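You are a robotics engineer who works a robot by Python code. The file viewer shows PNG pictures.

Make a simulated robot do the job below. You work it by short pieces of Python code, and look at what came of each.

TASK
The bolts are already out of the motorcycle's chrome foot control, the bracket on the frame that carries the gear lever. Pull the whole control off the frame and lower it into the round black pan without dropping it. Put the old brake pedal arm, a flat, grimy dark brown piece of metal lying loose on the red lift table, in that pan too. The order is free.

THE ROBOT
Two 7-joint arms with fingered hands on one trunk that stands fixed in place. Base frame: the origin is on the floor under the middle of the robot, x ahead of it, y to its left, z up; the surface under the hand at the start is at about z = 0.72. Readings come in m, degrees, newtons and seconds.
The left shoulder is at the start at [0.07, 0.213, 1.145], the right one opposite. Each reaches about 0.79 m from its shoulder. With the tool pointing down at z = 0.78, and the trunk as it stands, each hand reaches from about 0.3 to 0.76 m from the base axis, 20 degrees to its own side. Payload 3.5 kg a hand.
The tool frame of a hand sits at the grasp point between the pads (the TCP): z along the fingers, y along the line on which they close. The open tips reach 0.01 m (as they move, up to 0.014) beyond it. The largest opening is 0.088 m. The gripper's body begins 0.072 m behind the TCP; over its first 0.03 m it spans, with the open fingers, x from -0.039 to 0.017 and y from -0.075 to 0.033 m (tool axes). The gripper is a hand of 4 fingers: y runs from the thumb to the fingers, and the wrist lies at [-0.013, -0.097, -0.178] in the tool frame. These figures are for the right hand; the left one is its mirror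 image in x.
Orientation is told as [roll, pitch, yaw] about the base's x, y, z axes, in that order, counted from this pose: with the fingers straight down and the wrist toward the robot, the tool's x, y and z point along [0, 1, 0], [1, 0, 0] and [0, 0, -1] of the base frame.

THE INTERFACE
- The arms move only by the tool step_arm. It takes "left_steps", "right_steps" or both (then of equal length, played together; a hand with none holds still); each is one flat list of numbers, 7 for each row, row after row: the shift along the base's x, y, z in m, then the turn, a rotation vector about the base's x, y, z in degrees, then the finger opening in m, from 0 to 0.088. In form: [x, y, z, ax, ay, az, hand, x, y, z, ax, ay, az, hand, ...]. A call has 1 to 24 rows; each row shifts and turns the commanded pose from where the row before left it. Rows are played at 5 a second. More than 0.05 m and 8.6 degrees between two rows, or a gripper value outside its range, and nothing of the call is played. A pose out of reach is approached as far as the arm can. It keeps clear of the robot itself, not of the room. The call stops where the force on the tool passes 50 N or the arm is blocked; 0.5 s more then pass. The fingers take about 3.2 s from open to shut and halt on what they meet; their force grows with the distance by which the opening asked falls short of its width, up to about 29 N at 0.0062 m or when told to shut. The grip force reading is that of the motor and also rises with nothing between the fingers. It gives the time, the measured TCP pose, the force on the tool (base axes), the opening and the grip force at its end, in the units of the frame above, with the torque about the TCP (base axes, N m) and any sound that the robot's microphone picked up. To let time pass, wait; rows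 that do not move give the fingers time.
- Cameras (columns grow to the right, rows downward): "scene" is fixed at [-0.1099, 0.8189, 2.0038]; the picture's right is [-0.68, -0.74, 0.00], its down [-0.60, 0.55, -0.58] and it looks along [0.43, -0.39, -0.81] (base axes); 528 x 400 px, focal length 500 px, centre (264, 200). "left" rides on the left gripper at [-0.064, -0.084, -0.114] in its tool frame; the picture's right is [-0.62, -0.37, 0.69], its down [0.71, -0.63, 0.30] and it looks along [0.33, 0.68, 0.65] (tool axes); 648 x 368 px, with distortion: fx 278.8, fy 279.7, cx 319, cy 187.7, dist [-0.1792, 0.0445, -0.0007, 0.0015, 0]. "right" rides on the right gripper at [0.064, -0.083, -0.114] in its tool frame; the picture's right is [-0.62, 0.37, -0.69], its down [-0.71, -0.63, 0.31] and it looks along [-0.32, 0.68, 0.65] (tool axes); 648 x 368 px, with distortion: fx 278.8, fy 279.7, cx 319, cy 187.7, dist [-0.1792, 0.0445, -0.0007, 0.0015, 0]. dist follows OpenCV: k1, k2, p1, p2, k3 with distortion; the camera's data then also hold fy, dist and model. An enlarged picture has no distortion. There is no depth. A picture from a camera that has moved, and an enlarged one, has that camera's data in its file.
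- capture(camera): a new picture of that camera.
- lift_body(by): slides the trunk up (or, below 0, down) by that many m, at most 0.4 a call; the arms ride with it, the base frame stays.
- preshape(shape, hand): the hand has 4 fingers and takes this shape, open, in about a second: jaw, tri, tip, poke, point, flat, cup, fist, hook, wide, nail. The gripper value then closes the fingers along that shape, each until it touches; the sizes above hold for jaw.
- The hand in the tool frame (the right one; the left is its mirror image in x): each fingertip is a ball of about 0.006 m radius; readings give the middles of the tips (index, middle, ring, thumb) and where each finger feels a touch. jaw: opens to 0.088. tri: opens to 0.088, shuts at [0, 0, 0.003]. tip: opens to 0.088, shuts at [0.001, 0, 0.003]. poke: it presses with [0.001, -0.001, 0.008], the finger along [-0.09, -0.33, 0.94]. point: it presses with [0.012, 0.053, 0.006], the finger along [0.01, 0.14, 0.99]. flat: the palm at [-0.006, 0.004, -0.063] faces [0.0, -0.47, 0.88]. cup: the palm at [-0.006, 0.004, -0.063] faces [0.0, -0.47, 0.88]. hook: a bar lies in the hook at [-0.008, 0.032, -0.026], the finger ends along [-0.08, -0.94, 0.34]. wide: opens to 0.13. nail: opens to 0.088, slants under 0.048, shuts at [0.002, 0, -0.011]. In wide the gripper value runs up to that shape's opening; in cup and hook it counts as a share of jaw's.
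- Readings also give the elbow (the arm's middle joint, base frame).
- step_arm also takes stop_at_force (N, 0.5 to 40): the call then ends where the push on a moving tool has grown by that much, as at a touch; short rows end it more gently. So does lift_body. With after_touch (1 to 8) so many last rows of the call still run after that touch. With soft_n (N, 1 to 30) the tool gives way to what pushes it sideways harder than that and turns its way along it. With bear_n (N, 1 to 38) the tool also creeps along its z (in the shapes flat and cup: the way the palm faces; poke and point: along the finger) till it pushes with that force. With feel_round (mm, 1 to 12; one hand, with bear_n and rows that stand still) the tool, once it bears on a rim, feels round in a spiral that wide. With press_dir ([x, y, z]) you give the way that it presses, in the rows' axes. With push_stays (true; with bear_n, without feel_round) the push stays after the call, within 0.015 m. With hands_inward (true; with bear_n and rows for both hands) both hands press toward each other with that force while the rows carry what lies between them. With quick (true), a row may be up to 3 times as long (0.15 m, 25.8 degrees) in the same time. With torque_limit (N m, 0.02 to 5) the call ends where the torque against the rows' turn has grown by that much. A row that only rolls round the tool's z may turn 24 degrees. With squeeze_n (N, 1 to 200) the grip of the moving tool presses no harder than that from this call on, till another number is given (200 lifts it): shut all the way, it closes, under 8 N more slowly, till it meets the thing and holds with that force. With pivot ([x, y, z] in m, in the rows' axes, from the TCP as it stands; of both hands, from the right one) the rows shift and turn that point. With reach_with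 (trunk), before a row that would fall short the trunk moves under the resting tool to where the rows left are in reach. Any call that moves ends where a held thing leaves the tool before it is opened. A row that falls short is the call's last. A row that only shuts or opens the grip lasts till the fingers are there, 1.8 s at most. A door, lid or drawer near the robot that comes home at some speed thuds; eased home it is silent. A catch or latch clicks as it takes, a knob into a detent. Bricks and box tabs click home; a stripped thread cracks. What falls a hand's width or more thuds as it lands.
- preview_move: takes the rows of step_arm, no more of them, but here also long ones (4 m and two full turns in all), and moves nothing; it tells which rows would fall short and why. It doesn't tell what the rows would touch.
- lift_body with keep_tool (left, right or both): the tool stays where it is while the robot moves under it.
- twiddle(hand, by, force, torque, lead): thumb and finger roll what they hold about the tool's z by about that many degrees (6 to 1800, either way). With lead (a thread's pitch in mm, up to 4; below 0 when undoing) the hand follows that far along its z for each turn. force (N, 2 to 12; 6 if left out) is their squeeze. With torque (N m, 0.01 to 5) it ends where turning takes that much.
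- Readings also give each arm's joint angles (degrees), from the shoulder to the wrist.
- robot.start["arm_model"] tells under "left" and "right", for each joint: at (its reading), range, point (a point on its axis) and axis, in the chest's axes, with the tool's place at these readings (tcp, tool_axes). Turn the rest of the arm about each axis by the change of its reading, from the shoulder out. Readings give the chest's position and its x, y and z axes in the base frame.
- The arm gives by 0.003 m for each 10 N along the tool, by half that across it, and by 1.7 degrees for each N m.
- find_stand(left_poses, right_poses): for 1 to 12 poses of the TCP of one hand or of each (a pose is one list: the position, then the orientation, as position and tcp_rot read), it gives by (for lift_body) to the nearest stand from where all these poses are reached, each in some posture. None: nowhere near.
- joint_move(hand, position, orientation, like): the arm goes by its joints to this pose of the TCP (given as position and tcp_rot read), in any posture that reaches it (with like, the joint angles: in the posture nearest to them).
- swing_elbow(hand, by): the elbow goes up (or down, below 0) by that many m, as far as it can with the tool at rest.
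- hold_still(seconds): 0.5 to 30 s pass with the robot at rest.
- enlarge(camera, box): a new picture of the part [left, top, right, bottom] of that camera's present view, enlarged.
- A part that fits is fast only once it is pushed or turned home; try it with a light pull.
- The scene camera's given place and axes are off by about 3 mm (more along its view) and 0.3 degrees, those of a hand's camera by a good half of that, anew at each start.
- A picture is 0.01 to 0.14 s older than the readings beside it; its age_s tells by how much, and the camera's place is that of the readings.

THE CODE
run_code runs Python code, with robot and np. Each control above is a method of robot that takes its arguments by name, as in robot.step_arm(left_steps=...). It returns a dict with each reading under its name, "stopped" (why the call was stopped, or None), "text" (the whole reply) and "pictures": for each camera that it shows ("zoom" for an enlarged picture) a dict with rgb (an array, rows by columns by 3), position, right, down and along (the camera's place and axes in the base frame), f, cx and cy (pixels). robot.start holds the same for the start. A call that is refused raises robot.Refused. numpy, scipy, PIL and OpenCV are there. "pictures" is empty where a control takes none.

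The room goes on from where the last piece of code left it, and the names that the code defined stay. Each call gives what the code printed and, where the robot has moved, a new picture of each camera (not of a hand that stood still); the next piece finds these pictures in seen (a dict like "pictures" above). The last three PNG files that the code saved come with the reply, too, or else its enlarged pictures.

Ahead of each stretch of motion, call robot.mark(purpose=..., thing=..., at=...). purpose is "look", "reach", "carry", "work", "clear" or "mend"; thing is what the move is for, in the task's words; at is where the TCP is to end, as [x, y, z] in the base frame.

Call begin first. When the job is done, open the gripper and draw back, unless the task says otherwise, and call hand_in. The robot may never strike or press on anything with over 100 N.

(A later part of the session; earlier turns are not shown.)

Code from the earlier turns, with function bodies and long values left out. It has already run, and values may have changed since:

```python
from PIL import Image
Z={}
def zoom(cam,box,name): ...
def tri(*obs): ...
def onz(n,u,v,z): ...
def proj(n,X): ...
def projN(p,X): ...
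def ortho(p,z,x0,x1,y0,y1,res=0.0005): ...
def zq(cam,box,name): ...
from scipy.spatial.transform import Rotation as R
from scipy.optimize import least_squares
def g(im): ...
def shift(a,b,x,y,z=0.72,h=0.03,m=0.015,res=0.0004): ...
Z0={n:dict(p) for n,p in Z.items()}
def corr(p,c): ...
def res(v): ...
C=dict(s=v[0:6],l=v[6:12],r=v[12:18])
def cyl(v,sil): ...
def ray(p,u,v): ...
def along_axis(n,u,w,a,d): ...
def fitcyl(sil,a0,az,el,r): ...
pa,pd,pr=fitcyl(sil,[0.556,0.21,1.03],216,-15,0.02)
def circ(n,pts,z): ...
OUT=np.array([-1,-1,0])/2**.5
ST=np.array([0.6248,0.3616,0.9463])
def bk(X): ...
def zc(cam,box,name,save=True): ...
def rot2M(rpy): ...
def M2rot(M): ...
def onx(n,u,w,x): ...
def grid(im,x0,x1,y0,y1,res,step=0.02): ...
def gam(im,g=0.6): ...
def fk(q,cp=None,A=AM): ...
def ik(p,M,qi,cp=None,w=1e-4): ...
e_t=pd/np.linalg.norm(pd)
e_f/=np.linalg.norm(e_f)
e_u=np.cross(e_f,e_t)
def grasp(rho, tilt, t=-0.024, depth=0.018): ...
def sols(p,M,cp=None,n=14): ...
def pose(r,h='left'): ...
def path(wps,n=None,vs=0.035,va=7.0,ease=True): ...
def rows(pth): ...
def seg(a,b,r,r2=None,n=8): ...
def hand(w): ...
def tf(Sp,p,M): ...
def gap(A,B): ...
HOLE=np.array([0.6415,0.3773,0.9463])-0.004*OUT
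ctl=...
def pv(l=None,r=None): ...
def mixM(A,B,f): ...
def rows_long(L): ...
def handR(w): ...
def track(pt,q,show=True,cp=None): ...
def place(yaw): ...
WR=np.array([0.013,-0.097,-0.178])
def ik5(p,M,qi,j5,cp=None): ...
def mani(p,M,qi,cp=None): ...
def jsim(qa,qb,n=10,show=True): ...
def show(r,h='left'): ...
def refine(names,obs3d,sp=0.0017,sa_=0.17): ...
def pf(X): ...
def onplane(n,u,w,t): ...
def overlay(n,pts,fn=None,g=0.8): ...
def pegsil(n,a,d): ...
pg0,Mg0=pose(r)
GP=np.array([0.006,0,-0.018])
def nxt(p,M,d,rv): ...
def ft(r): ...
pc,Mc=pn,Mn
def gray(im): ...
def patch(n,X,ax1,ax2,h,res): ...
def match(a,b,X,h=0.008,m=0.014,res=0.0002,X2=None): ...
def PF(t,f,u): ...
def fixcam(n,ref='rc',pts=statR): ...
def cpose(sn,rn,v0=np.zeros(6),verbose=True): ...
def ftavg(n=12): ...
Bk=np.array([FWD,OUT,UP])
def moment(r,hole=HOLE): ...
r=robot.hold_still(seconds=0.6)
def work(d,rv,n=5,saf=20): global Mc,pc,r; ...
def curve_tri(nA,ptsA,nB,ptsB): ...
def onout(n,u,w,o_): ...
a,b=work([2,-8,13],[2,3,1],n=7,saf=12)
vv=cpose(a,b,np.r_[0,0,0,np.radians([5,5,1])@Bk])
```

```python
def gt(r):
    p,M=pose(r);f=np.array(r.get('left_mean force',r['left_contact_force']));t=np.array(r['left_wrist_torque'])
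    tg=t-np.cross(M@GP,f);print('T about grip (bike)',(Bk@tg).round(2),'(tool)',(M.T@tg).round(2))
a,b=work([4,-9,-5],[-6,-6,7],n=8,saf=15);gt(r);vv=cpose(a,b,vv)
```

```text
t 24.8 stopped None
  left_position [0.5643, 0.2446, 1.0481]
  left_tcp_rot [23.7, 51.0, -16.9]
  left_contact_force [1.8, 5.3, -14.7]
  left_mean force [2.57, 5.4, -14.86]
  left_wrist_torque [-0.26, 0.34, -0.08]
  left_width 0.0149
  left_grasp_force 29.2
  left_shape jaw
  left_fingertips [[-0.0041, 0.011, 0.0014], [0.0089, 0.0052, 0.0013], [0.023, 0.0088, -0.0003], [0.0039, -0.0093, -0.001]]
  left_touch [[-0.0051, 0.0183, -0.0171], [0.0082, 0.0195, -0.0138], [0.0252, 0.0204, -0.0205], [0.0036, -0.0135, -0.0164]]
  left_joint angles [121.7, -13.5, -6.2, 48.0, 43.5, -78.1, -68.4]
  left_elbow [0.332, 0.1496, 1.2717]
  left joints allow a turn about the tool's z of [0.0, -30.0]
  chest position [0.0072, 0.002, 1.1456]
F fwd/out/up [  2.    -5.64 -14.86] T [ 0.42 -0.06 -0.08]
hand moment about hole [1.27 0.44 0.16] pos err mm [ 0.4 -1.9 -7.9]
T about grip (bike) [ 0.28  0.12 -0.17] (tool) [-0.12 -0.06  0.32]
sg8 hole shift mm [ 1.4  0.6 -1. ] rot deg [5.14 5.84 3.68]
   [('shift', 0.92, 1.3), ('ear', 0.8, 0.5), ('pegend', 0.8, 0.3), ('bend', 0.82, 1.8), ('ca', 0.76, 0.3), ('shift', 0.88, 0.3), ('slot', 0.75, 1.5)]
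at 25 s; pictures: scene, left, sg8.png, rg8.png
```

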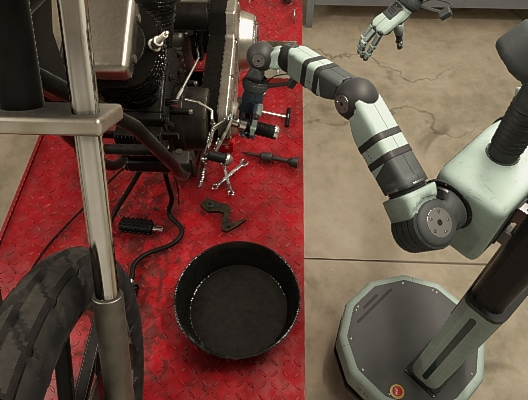

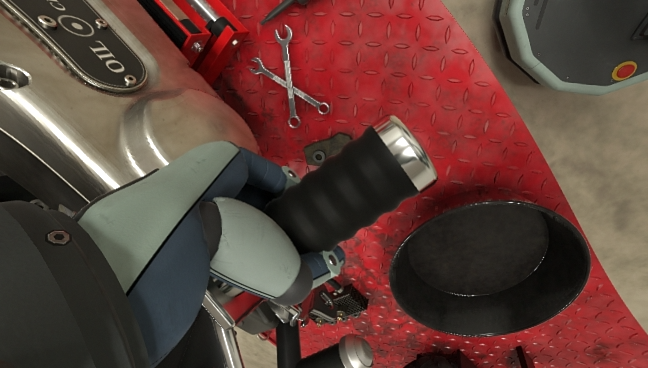

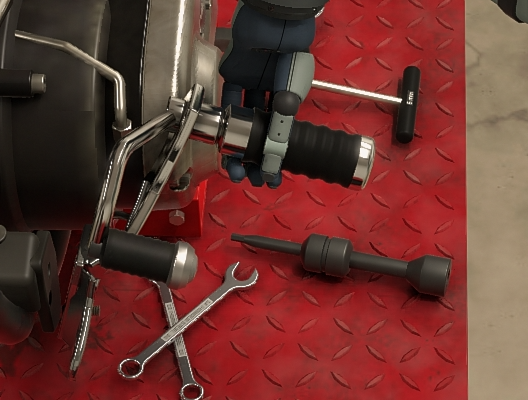

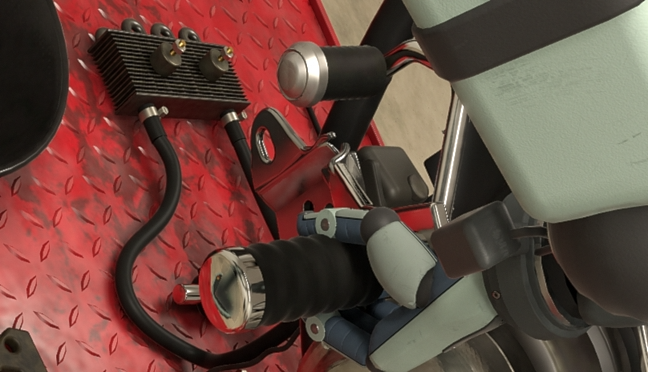

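```python
a,b=work([0,9,-1],[5,0,3],n=7,saf=15);gt(r);vv=cpose(a,b,vv+np.r_[0.005*OUT,0,0,0])
```

```text
t 26.8 stopped None
  left_position [0.5612, 0.245, 1.0473]
  left_tcp_rot [17.0, 53.2, -18.4]
  left_contact_force [9.6, 13.5, -17.8]
  left_mean force [8.72, 13.69, -17.51]
  left_wrist_torque [-0.06, 0.2, 0.15]
  left_width 0.0148
  left_grasp_force 29.4
  left_shape jaw
  left_fingertips [[-0.0024, 0.0126, 0.0014], [0.0089, 0.0052, 0.0013], [0.0235, 0.0078, 0.0003], [0.0037, -0.0075, -0.0011]]
  left_touch [[-0.0051, 0.0212, -0.0171], [0.0088, 0.02, -0.0144], [0.0254, 0.0198, -0.0211], [0.0035, -0.0129, -0.0171]]
  left_joint angles [119.4, -12.7, -8.9, 43.8, 41.2, -85.8, -66.0]
  left_elbow [0.3351, 0.1535, 1.2633]
  left joints allow a turn about the tool's z of [0.0, -20.0]
  chest position [0.0088, 0.006, 1.1446]
F fwd/out/up [  3.51 -15.85 -17.51] T [ 0.18 -0.1   0.15]
hand moment about hole [ 0.92  0.39 -0.19] pos err mm [  3.2 -10.7  -8.3]
T about grip (bike) [-0.12  0.1  -0.09] (tool) [-0.13  0.11 -0.04]
sg9 hole shift mm [ 1.9  0.8 -0.1] rot deg [4.63 5.85 2.87]
   [('shift', 0.93, 0.9), ('ear', 0.78, 0.4), ('pegend', 0.8, 0.3), ('head', 0.67, 0.5), ('bend', 0.81, 2.2), ('ca', 0.78, 0.4), ('shift', 0.9, 0.3), ('slot', 0.81, 1.5), ('hole2', 0.6, 0.7), ('pegend', 0.61, 0.5)]
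at 27 s; pictures: scene, left, sg9.png, rg9.png
```

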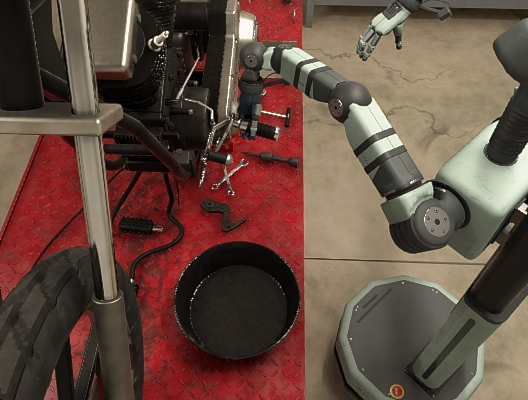

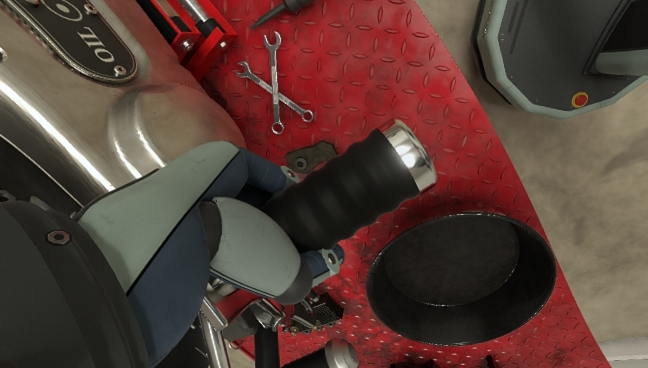

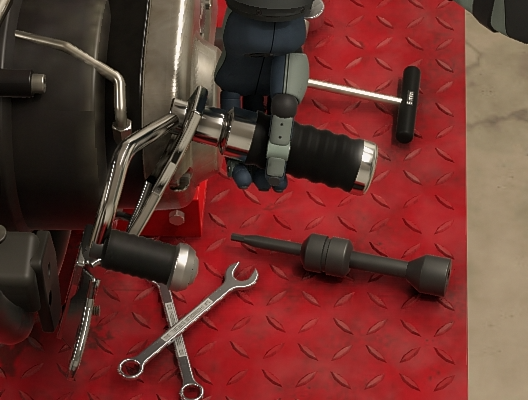

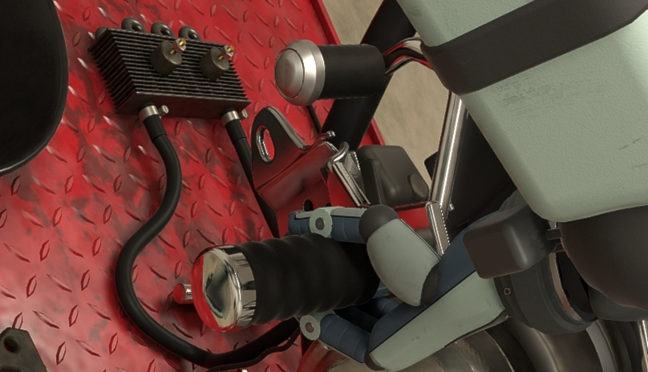

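```python
def H(X):return Bk@(np.array(X)-HOLE)
def UH(v):return HOLE+np.array(v)@Bk
for u,w in [(141,60),(207,30),(225,90),(190,190)]:print('sg',u,w,H(onz('sg',u,w,1.02)),H(onz('sg',u,w,1.06)))
seam=np.array([H(onout('r2',u/2,w/2,0.056)) for u,w in [(545,290),(600,252),(680,228),(780,220),(900,236),(1050,275),(1290,372)]]);print(seam)
print(np.array([H(onout('rc',u/2,w/2,0.056)) for u,w in [(845,565),(920,585),(1000,640),(1050,700)]]))
dome=np.array([H(onout('r2',u/2,w/2,0.112)) for u,w in [(735,590),(800,545),(900,535),(1020,565),(1120,630),(1160,700),(760,660),(880,735)]]);print(dome)
s=least_squares(lambda v:np.linalg.norm(seam[:4][:,[0,2]]-v[:2],axis=1)-v[2],[-0.13,0.06,0.06]);print(s.x)
s2=least_squares(lambda v:np.linalg.norm(dome[:,[0,2]]-v[:2],axis=1)-v[2],[-0.13,0.06,0.03]);print(s2.x)
cc=s2.x[:2];cr=np.linalg.norm(seam[:4][:,[0,2]]-cc,axis=1);print(cr);cr=cr.mean()
def cover_sd(P):
    h=(P[:,:3]-HOLE)@Bk.T;rad=np.hypot(np.maximum(h[:,0]-cc[0],0),h[:,2]-cc[1]);rad2=np.hypot(h[:,0]-cc[0],h[:,2]-cc[1])
    def rb(a,b,rr):return np.hypot(np.maximum(a+rr,0),np.maximum(b+rr,0))+np.minimum(np.maximum(a,b)+rr,0)-rr
    return np.minimum(rb(rad-cr,h[:,1]-0.101,0.015),rb(rad2-s2.x[2]-0.01,h[:,1]-0.114,0.01))-P[:,3]
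p,M=pose(r);print('gap now',cover_sd(tf(hand(0.035),p,M)).min(),'at grip',cover_sd(tf(hand(0.035),pg0,Mg0)).min(),'ctl start',cover_sd(ctl).min())
g_=p+M@GP;print('grip',H(g_))
for om,hr in [([9,4,4],[2,4,3]),([9,7,3],[2,7,2]),([6,5,2],[0,5,1]),([12,8,3],[5,8,2]),([12,12,2],[5,12,1])]:
    d=R.from_rotvec(om,degrees=True).apply(H(g_))-H(g_)
    p2,M2=nxt(p,M,d@Bk,np.array(hr)@Bk)
    print(om,(d*1000).round(1),'gap',cover_sd(tf(hand(0.035),p2,M2)).min().round(4),'wrist',p2+M2@WR,pv(rows(path([(p,M,0),(p2,M2,0)],n=4))))
```

```text
sg 141 60 [-0.1767  0.0463  0.0737] [-0.1353  0.0535  0.1137]
sg 207 30 [-0.2103  0.0923  0.0737] [-0.1675  0.0976  0.1137]
sg 225 90 [-0.1485  0.1101  0.0737] [-0.1082  0.1147  0.1137]
sg 190 190 [-0.0503  0.0928  0.0737] [-0.014   0.0981  0.1137]
[[-0.0711  0.056   0.08  ]
 [-0.0781  0.056   0.0951]
 [-0.0883  0.056   0.1085]
 [-0.1013  0.056   0.1199]
 [-0.1181  0.056   0.1278]
 [-0.1415  0.056   0.1336]
 [-0.1872  0.056   0.135 ]]
[[-0.0802  0.056   0.1002]
 [-0.0952  0.056   0.1187]
 [-0.1186  0.056   0.1336]
 [-0.139   0.056   0.1398]]
[[-0.1002  0.112   0.0806]
 [-0.1078  0.112   0.1005]
 [-0.1213  0.112   0.1121]
 [-0.1403  0.112   0.1137]
 [-0.161   0.112   0.1015]
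 [-0.1751  0.112   0.079 ]
 [-0.1059  0.112   0.0577]
 [-0.1287  0.112   0.0375]]
[-0.1479  0.0532  0.0813]
[-0.1368  0.0758  0.0377]
[0.0659 0.0618 0.0585 0.0566]
gap now 0.0020260902628259705 at grip 0.008919689212346092 ctl start -0.007789183165087595
grip [-0.0501  0.1471  0.1124]
[9, 4, 4] [ -0.7 -23.2  24.9] gap 0.0077 wrist [0.6411 0.213  1.2591] ['every row is in reach']
[9, 7, 3] [  8.3 -22.3  27.1] gap 0.0166 wrist [0.6266 0.2244 1.2645] ['every row is in reach']
[6, 5, 2] [  5.8 -14.4  18.8] gap 0.0104 wrist [0.6221 0.2075 1.2541] ['every row is in reach']
[12, 8, 3] [ 11.2 -29.6  34.1] gap 0.0219 wrist [0.6338 0.2404 1.2722] ['every row is in reach']
[12, 12, 2] [ 22.9 -28.9  36.2] gap 0.0332 wrist [0.6154 0.2563 1.2775] ['every row is in reach']
at 27 s; pictures: scene
```

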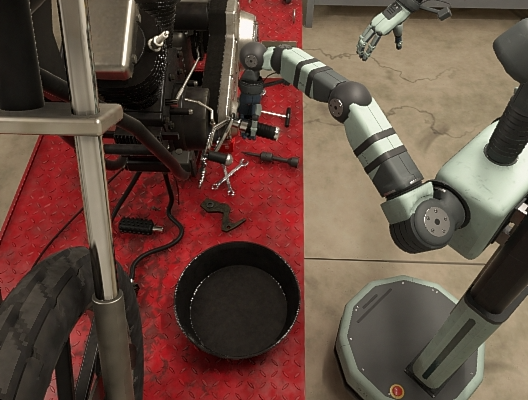

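```python
a,b=work([8,-23,27],[3,7,2],n=10,saf=15);gt(r)
vv=cpose(a,b,np.r_[0.006*OUT,(R.from_rotvec(np.radians([9,7,3])@Bk)*R.from_rotvec(vv[3:])).as_rotvec()])
```

```text
t 29.6 stopped None
  left_position [0.5693, 0.2562, 1.0809]
  left_tcp_rot [8.7, 48.3, -22.7]
  left_contact_force [-1.4, 1.4, -9.9]
  left_mean force [-1.02, 0.6, -10.21]
  left_wrist_torque [0.12, 0.14, 0.18]
  left_width 0.0131
  left_grasp_force 29.0
  left_shape jaw
  left_fingertips [[-0.0015, 0.0088, 0.0011], [0.0099, 0.0018, 0.0001], [0.0231, 0.0047, -0.0009], [0.0006, -0.0062, -0.0019]]
  left_touch [[-0.0038, 0.0196, -0.022], [0.0117, 0.0171, -0.0169], [0.0232, 0.0169, -0.0192], [0.0007, -0.0124, -0.0195]]
  left_joint angles [122.9, -6.2, -8.0, 41.3, 28.3, -88.9, -56.8]
  left_elbow [0.3297, 0.1838, 1.2788]
  left joints allow a turn about the tool's z of [0.0, -40.0]
  chest position [0.0052, 0.0, 1.1445]
F fwd/out/up [  1.15   0.3  -10.21] T [ 0.01 -0.18  0.18]
hand moment about hole [ 1.46  0.38 -0.01] pos err mm [-0.8 -2.5 -0.5]
T about grip (bike) [-0.07 -0.08  0.17] (tool) [ 0.07 -0.07 -0.17]
sg10 hole shift mm [-0.  6.  0.] rot deg [13.65 12.74  6.05]
   []
at 30 s; pictures: scene, left, sg10.png, rg10.png
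```

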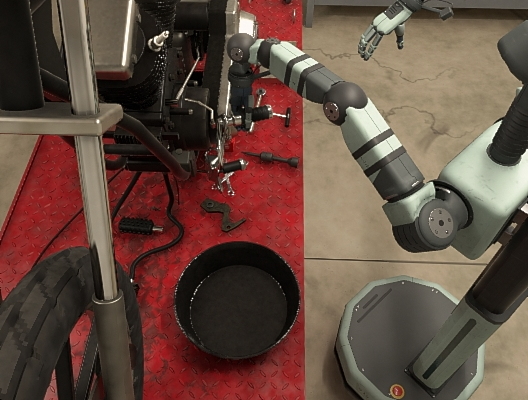

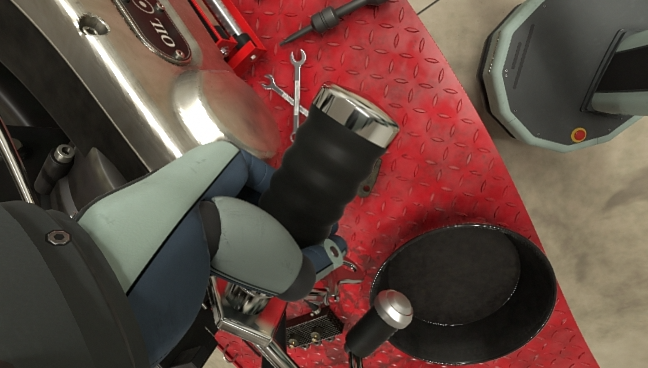

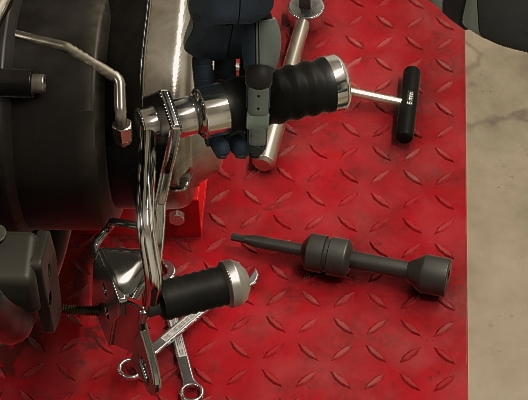

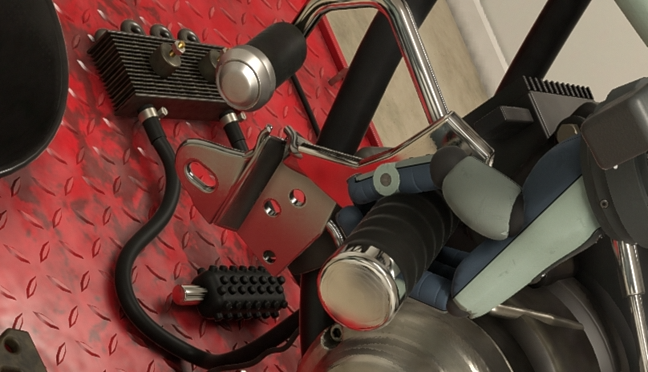

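```python
print(r['text'])
def big(n,g=0.65,s=2):
    im=Z[n]['rgb'];Image.fromarray(gam(im,g)).resize((im.shape[1]*s,im.shape[0]*s),Image.BICUBIC).save(n+'.png')
def zr(box,n):
    zc('right',box,n,False);Z[n]=corr(Z0[n],C['r2'])
zc('scene',[195,140,260,198],'sA');big('sA')
zc('scene',[205,95,285,160],'sB');big('sB')
zr([305,50,375,135],'rA');big('rA')
zc('left',[200,200,440,368],'lA',False);zc('left',[240,70,420,260],'lB',False)
```

```text
time_s: 29.6
left_position: [0.5693, 0.2562, 1.0809]
left_tcp_rot: [8.7, 48.3, -22.7]
left_contact_force: [-1.4, 1.4, -9.9]
left_mean force: [-1.02, 0.6, -10.21]
left_wrist_torque: [0.12, 0.14, 0.18]
left_width: 0.0131
left_grasp_force: 29.0
left_shape: jaw
left_fingertips: [[-0.0015, 0.0088, 0.0011], [0.0099, 0.0018, 0.0001], [0.0231, 0.0047, -0.0009], [0.0006, -0.0062, -0.0019]]
left_touch: [[-0.0038, 0.0196, -0.022], [0.0117, 0.0171, -0.0169], [0.0232, 0.0169, -0.0192], [0.0007, -0.0124, -0.0195]]
left_joint angles: [122.9, -6.2, -8.0, 41.3, 28.3, -88.9, -56.8]
left_elbow: [0.3297, 0.1838, 1.2788]
right_position: [0.4408, -0.0811, 1.2093]
right_tcp_rot: [0.0, -0.2, 69.9]
right_contact_force: [0.1, 0.3, 0.2]
right_mean force: [0.13, -0.14, 0.06]
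right_wrist_torque: [-0.02, 0.04, -0.01]
right_width: 0.0878
right_grasp_force: 0.0
right_shape: jaw
right_fingertips: [[0.0052, 0.0486, 0.0025], [-0.0082, 0.0502, 0.0029], [-0.0229, 0.0499, -0.0004], [-0.0002, -0.0502, 0.001]]
right_joint angles: [151.3, 35.3, 62.7, 97.2, 44.1, -49.8, -70.9]
right_elbow: [0.2045, -0.3644, 1.3639]
left joints allow a turn about the tool's z of: [0.0, -40.0]
trunk travel left (down, up): [-0.708, 0.132]
chest position: [0.0052, 0.0, 1.1445]
chest axes: [[1.0, -0.0001, -0.0045], [0.0001, 1.0, -0.0005], [0.0045, 0.0005, 1.0]]
at 30 s; pictures: sA.png, sB.png, rA.png
```

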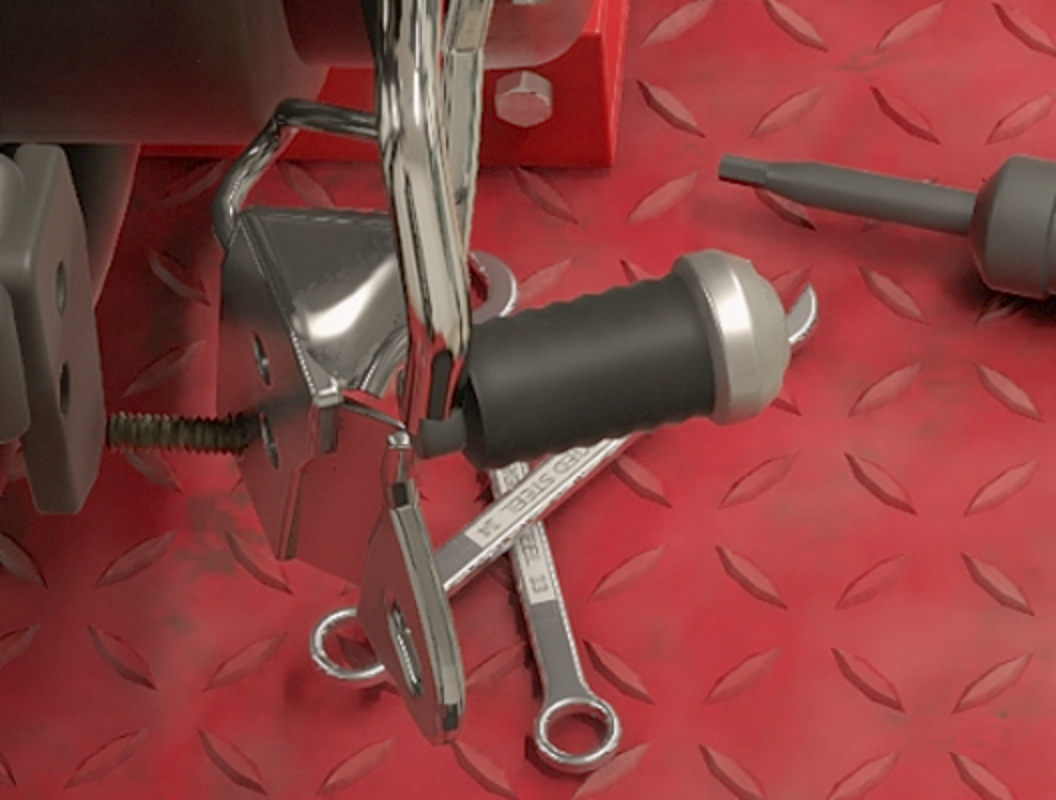

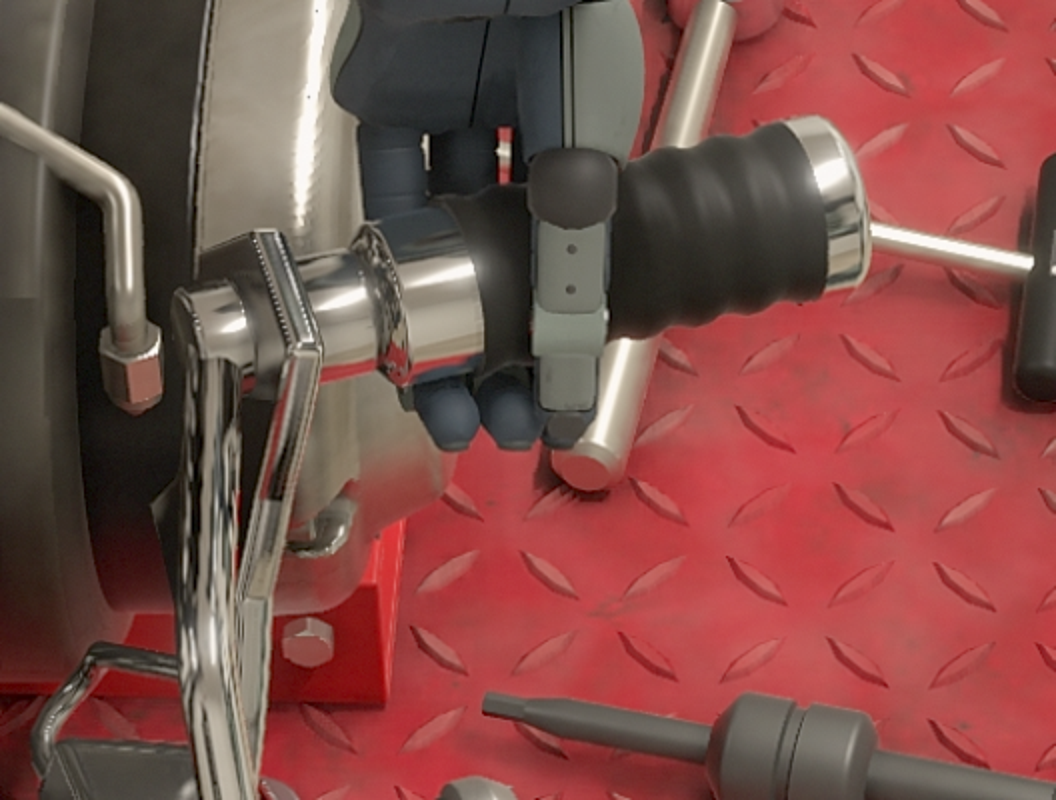

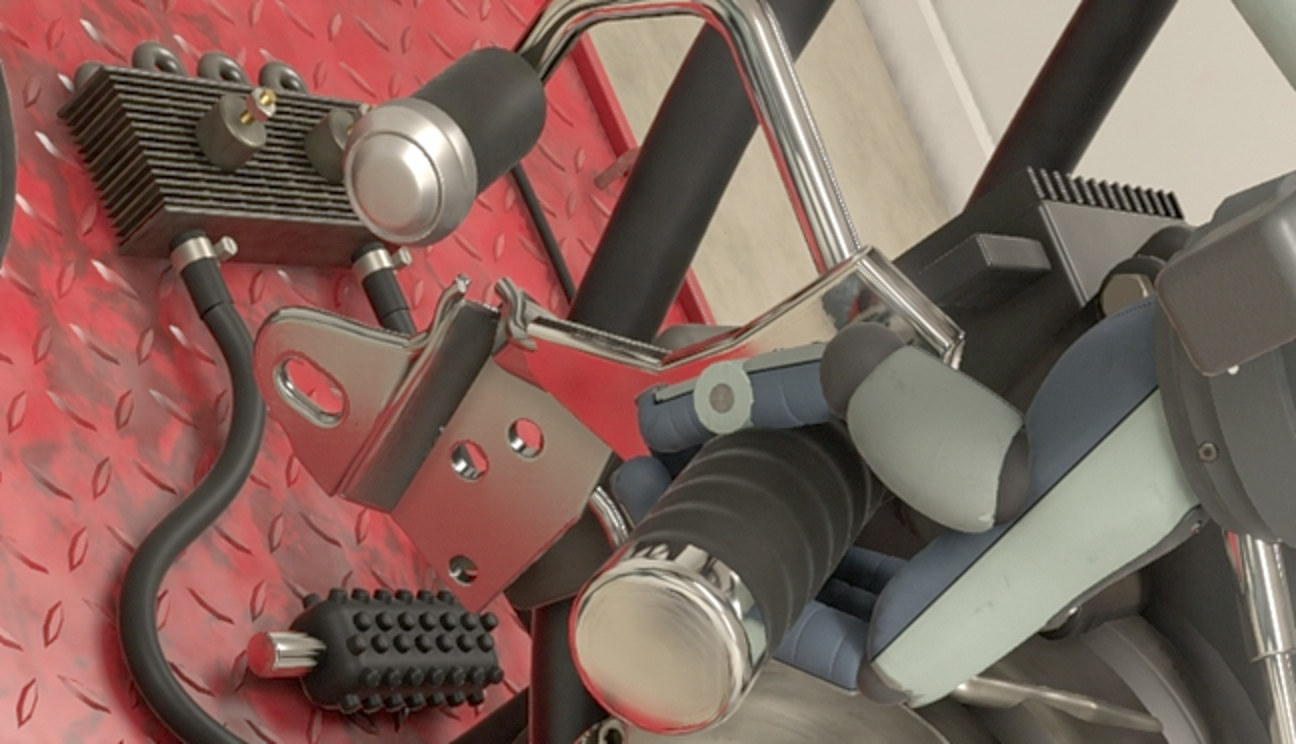

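```python
big('lA');big('lB')
```

```text
at 30 s; pictures: lA.png, lB.png
```

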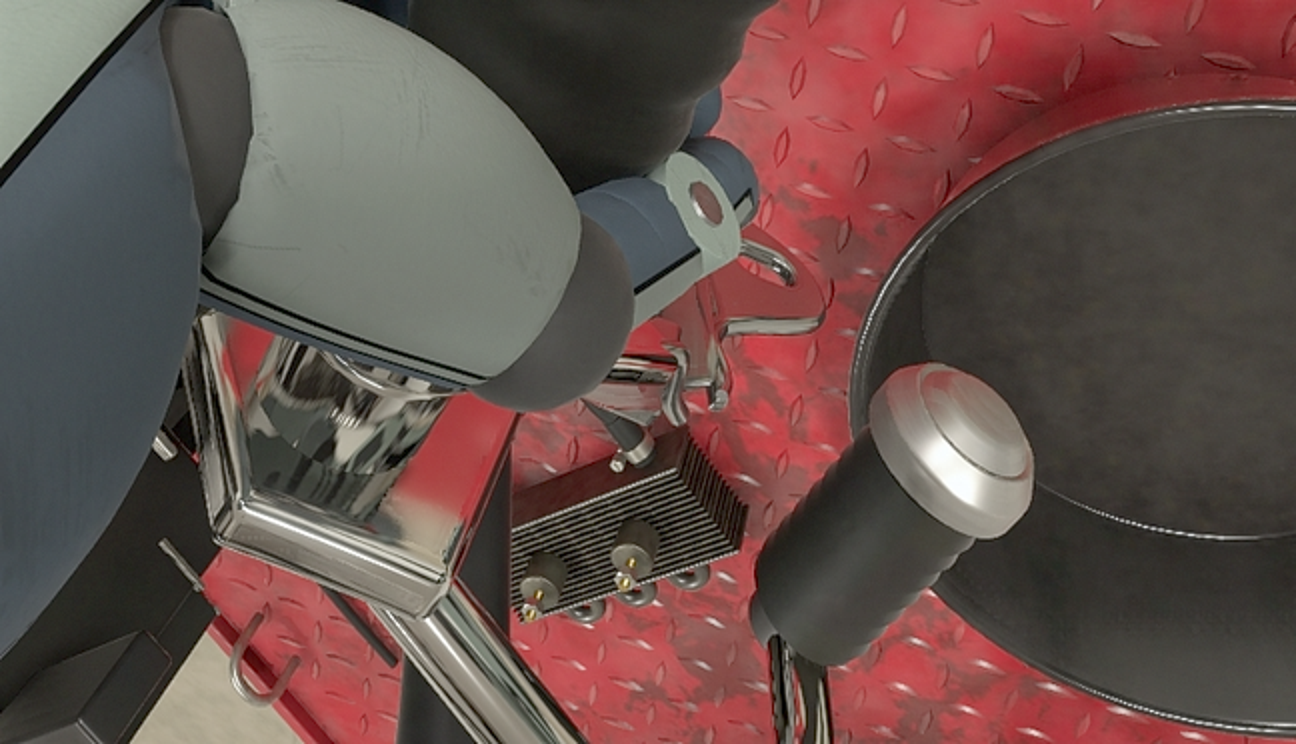

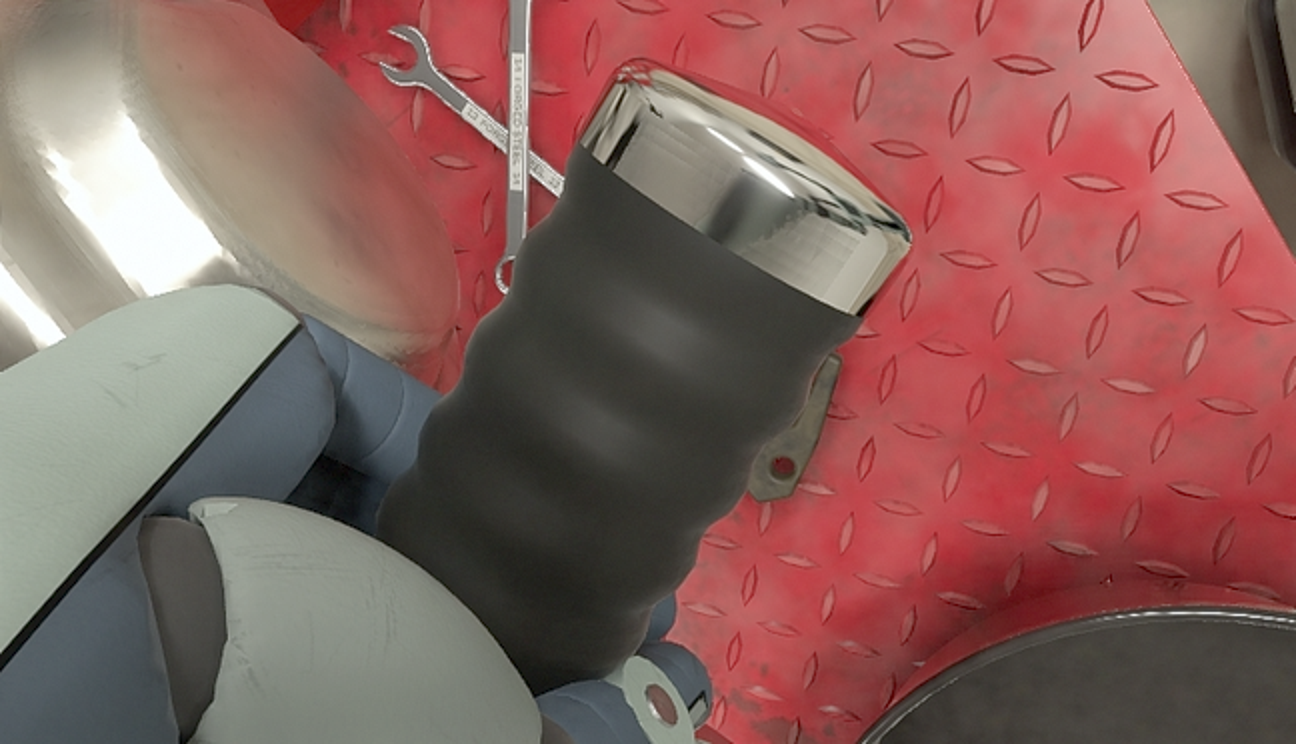

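```python
def h2(L):return [(n,u/2,w/2) for n,u,w in L]
f0={'shift':h2([('rc',560,143),('lb',868,528)])+[('l2',412,83),('s6',503,130)],
'pegend':h2([('rc',328,595),('la',965,160)])+[('l6',592,140),('r3',123,345),('s5',418,250)],
'top2':h2([('rc',806,452),('r4',630,475),('l5',692,148)])+[('s5',146,128)],
'top1':h2([('rc',822,572),('r4',1010,660),('l5',745,52),('la',272,437)])+[('s5',156,95)],
'pin':h2([('rc2',648,222),('l4',555,187),('lb',527,525)])+[('s6',252,141)],
'slot':h2([('rc2',466,216),('l4',642,636)]),
'hole2':h2([('rc2',574,430),('l4',652,300)]),
'earc':h2([('rc2',436,360),('lb',660,450),('l4',716,610)]),
'mfb':h2([('rc2',488,418),('lb',582,408)]),
'stud':h2([('rc2',518,540),('l4',726,366)]),
'eartip':h2([('rc2',480,105)])+[('l2',282,326),('s6',177,368)],
'mrt':[('r4',157,85),('lb',168,120),('s6',243,33)]}
MOD={}
for k_,o in f0.items():X,e=tri(*o);MOD[k_]=pf(X);print(k_,MOD[k_],e)
f1={'shift':h2([('rA',393,177),('lA',985,425),('sA',785,328)]),'pegend':h2([('rA',655,650),('sB',868,200),('lB',790,125)]),
'slot':h2([('rA',311,390)]),'hole2':h2([('rA',469,460)]),'stud':h2([('rA',463,570)]),'pin':h2([('rA',462,285),('sA',398,438),('lA',718,400)]),
'mfb':h2([('rA',389,513),('sA',295,558)]),'earc':h2([('rA',340,493)]),'top2':h2([('rA',868,252),('sB',305,350),('lA',432,598)]),
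'top1':h2([('rA',960,340),('sB',265,232),('lA',225,530)]),'eartip':h2([('rA',268,320),('sA',448,738),('lA',825,318)]),'mrt':h2([('sA',240,210)])}
E0=np.c_[e_t,e_f,e_u];print(np.linalg.det(E0))
def fitpose(fe,a0,Ei):
    def T(v):return a0+v[:3],R.from_rotvec(v[3:]).as_matrix()@Ei
    def f(v):
        a_,E=T(v);out=[]
        for k_,ob in fe.items():
            for n,u,w in ob:
                o,d=ray(n,u,w);out+=list(np.cross(a_+E@MOD[k_]-o,d))
        return out
    s=least_squares(f,np.zeros(6),loss='soft_l1',f_scale=0.001)
    print([(k_,n,round(float(np.linalg.norm(e))*1000,1)) for (k_,n),e in zip([(k_,o[0]) for k_,ob in fe.items() for o in ob],s.fun.reshape(-1,3))])
    return T(s.x)
a1,E1=fitpose(f1,pa,E0)
print('peg mid',H(a1),'axes',(Bk@E1).T,'rot',Bk@R.from_matrix(E1@E0.T).as_rotvec(degrees=True))
print('stud hole outer',H(a1+E1@MOD['stud']),'stud tip',H(ST))
p,M=pose(r);print('in tool: mid',M.T@(a1-p),'axis',M.T@E1[:,0],'grip in part',E1.T@(p+M@GP-a1),'grip',H(p+M@GP))
def pl(n,u,w,t,a_=None,E=None):
    a_=a1 if a_ is None else a_;E=E1 if E is None else E
    o,d=ray(n,u/2,w/2);o=E.T@(o-a_);d=E.T@d;return o+d*(t-o[0])/d[0]
for nm,u,w,t in [('bottom',473,615,-0.128),('rear1',578,520,-0.128),('rear2',612,457,-0.128),('mfb',389,513,-0.128),('earc',333,493,-0.113),('ear1',270,420,-0.113),('ear2',254,360,-0.113),('ear3',262,322,-0.113),('ear4',410,345,-0.113)]:print(nm,pl('rA',u,w,t))
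print('head rear',pl('rc',775,636,-0.084,pa,E0),pl('rc',735,600,-0.084,pa,E0),pl('lA',205,315,-0.084))
def tri2(obs):
    A=np.zeros((3,3));b=np.zeros(3);rs=[]
    for n,u,w,a_,E in obs:
        o,d=ray(n,u,w);o=E.T@(o-a_);d=E.T@d;Mx=np.eye(3)-np.outer(d,d);A+=Mx;b+=Mx@o;rs.append((o,Mx))
    X=np.linalg.solve(A,b);return X,[round(float(np.linalg.norm(Mx@(X-o))),4) for o,Mx in rs]
print('rod bend',tri2([('sA',143,55,a1,E1),('r4',232,178,pa,E0),('rA',312,268,a1,E1)]))
print('gap cover: hand',cover_sd(tf(hand(0.035),p,M)).min(),'ctl',cover_sd(np.c_[(ctl[:,:3]-pa)@E0@E1.T+a1,ctl[:,3]]).min())
```

```text
shift [-0.0578  0.1158  0.0014] [0.0023, 0.0026, 0.0007, 0.0015]
pegend [0.047  0.0004 0.0025] [0.0018, 0.0021, 0.0012, 0.0011, 0.0025]
top2 [-0.0809  0.0121  0.0248] [0.001, 0.0002, 0.0015, 0.0004]
top1 [-0.0805 -0.0146  0.0167] [0.0019, 0.0002, 0.0016, 0.0027, 0.0004]
pin [-0.119   0.1124 -0.0493] [0.0011, 0.0009, 0.0012, 0.0]
slot [-0.1141  0.1436 -0.0982] [0.0004, 0.0004]
hole2 [-0.1271  0.0977 -0.1035] [0.0006, 0.0006]
earc [-0.1158  0.1291 -0.1259] [0.0016, 0.002, 0.0011]
mfb [-0.1294  0.1194 -0.1362] [0.0008, 0.0008]
stud [-0.128   0.0901 -0.1363] [0.0005, 0.0005]
eartip [-0.1165  0.1646 -0.0921] [0.0041, 0.003, 0.0015]
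mrt [-0.1321  0.0607 -0.0699] [0.0013, 0.0015, 0.0004]
-1.0000000000000002
[('shift', 'rA', 1.7), ('shift', 'lA', 2.4), ('shift', 'sA', 3.0), ('pegend', 'rA', 1.1), ('pegend', 'sB', 3.9), ('pegend', 'lB', 2.0), ('slot', 'rA', 0.4), ('hole2', 'rA', 0.7), ('stud', 'rA', 1.4), ('pin', 'rA', 2.3), ('pin', 'sA', 1.2), ('pin', 'lA', 1.1), ('mfb', 'rA', 2.3), ('mfb', 'sA', 2.4), ('earc', 'rA', 0.5), ('top2', 'rA', 0.5), ('top2', 'sB', 1.9), ('top2', 'lA', 0.5), ('top1', 'rA', 0.7), ('top1', 'sB', 1.6), ('top1', 'lA', 1.7), ('eartip', 'rA', 4.6), ('eartip', 'sA', 0.9), ('eartip', 'lA', 5.7), ('mrt', 'sA', 0.9)]
peg mid [-0.0679  0.1552  0.1529] axes [[-0.4067  0.9096 -0.0854]
 [ 0.8032  0.3114 -0.5079]
 [ 0.4354  0.2751  0.8572]] rot [10.5993 31.889  26.0128]
stud hole outer [-0.0028  0.0293  0.0012] stud tip [0.0007 0.0269 0.    ]
in tool: mid [-0.0211  0.0031 -0.0346] axis [-0.9895  0.0844 -0.1175] grip in part [-0.029   0.0132 -0.0019] grip [-0.0463  0.1324  0.147 ]
bottom [-0.128   0.0835 -0.1506]
rear1 [-0.128   0.0634 -0.1042]
rear2 [-0.128   0.0605 -0.0815]
mfb [-0.128   0.117  -0.1329]
earc [-0.113   0.1296 -0.1248]
ear1 [-0.113   0.153  -0.1132]
ear2 [-0.113   0.1615 -0.0982]
ear3 [-0.113   0.1615 -0.0862]
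ear4 [-0.113   0.1189 -0.0707]
head rear [-0.084  -0.0202 -0.0152] [-0.084  -0.0048 -0.0263] [-0.084  -0.0191 -0.0168]
rod bend (array([-0.1175,  0.0456, -0.0882]), [0.005, 0.0069, 0.0051])
gap cover: hand 0.021478588511905233 ctl 0.0450777960528046
at 30 s; pictures: none, as the robot has not moved
```

```python
GP=np.array([0.006,0.001,-0.028])
pm,Mm=nxt(pc,Mc,np.array([0.018,0.012,0.002])@Bk,np.array([3,6,0])@Bk)
pn,Mn=nxt(pc,Mc,np.array([0.06,0.06,-0.005])@Bk,np.array([8,13,0])@Bk)
rw=rows(path([(pc,Mc,0),(pm,Mm,0),(pn,Mn,0)],n=10));t=pv(rw);print(t)
if t==['every row is in reach']:
    robot.mark(purpose='work',thing='chrome foot control',at=pn.tolist())
    r=robot.step_arm(left_steps=rw+[0]*14);pc,Mc=pn,Mn;show(r);ft(r);gt(r)
    zc('scene',[215,110,335,225],'sC');zr([260,20,380,135],'rC');big('rC');big('sC')
```

```text
['every row is in reach']
t 32.3 stopped None
  left_position [0.4837, 0.2502, 1.074]
  left_tcp_rot [-7.3, 37.8, -33.9]
  left_contact_force [-0.4, -0.4, -14.1]
  left_mean force [0.33, -0.23, -14.28]
  left_wrist_torque [-0.1, 0.36, 0.02]
  left_width 0.0066
  left_grasp_force 29.5
  left_shape jaw
  left_fingertips [[-0.0059, 0.0007, 0.0], [0.0091, 0.0003, 0.0018], [0.0231, 0.0094, -0.0015], [0.0053, -0.0035, -0.003]]
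  left_touch [[-0.0084, 0.0177, -0.0447], [0.0104, 0.0208, -0.0336], [0.0246, 0.0201, -0.0151], [0.0037, -0.0152, -0.0286]]
  left_joint angles [146.2, 13.3, 14.5, 82.4, 35.5, -65.2, -56.5]
  left_elbow [0.2543, 0.2763, 1.3685]
  left joints allow a turn about the tool's z of [30.0, -80.0]
  chest position [0.0056, 0.0004, 1.1444]
F fwd/out/up [ -0.4   -0.07 -14.28] T [ 0.33 -0.18  0.02]
T about grip (bike) [0.14 0.04 0.02] (tool) [-0.   -0.13  0.07]
at 32 s; pictures: scene, left, rC.png, sC.png
```

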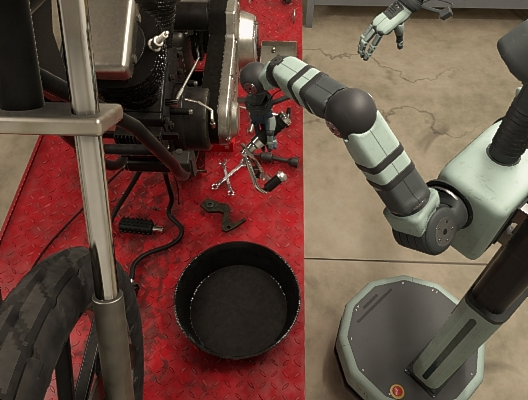

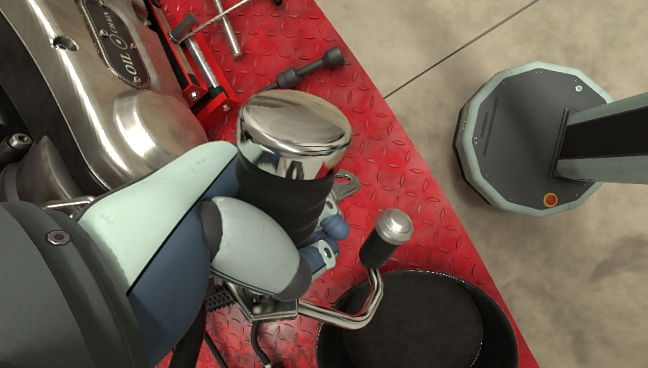

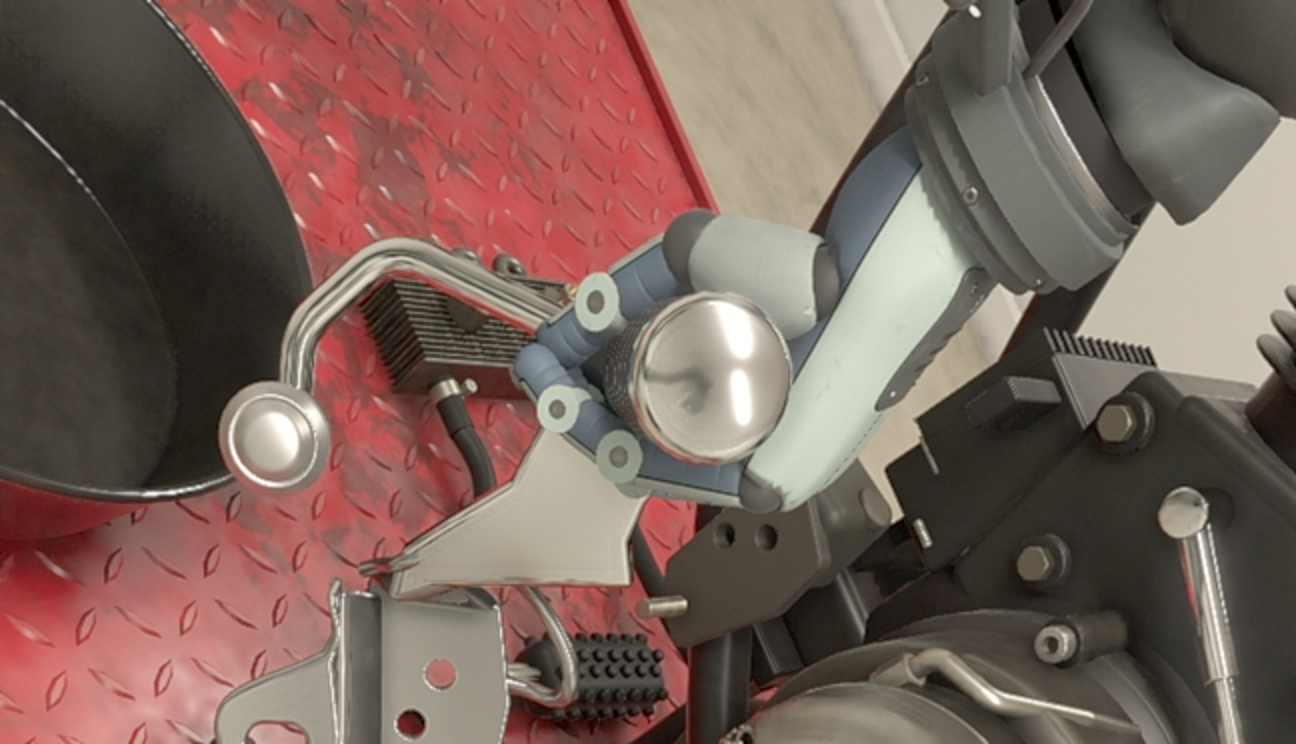

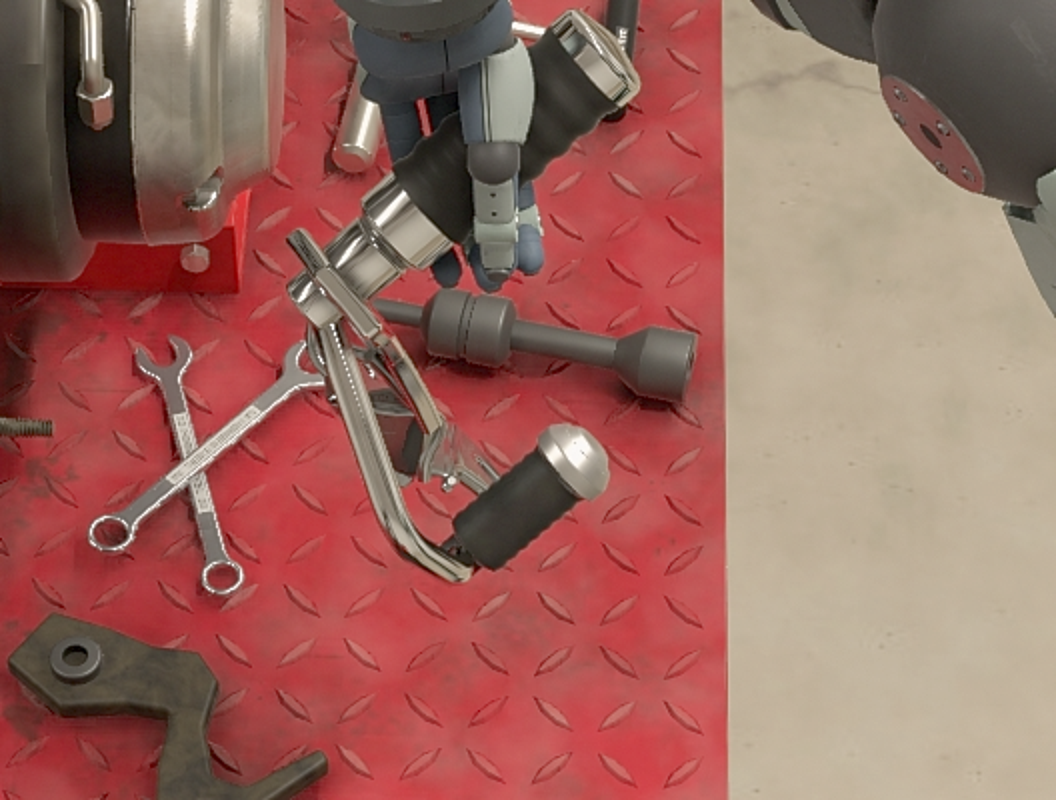

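```python
zr([280,65,360,160],'rD');big('rD')
zc('scene',[238,105,303,185],'sD',False);big('sD')
zc('left',[200,80,430,345],'lD',False);big('lD')
```

```text
at 32 s; pictures: rD.png, sD.png, lD.png
```

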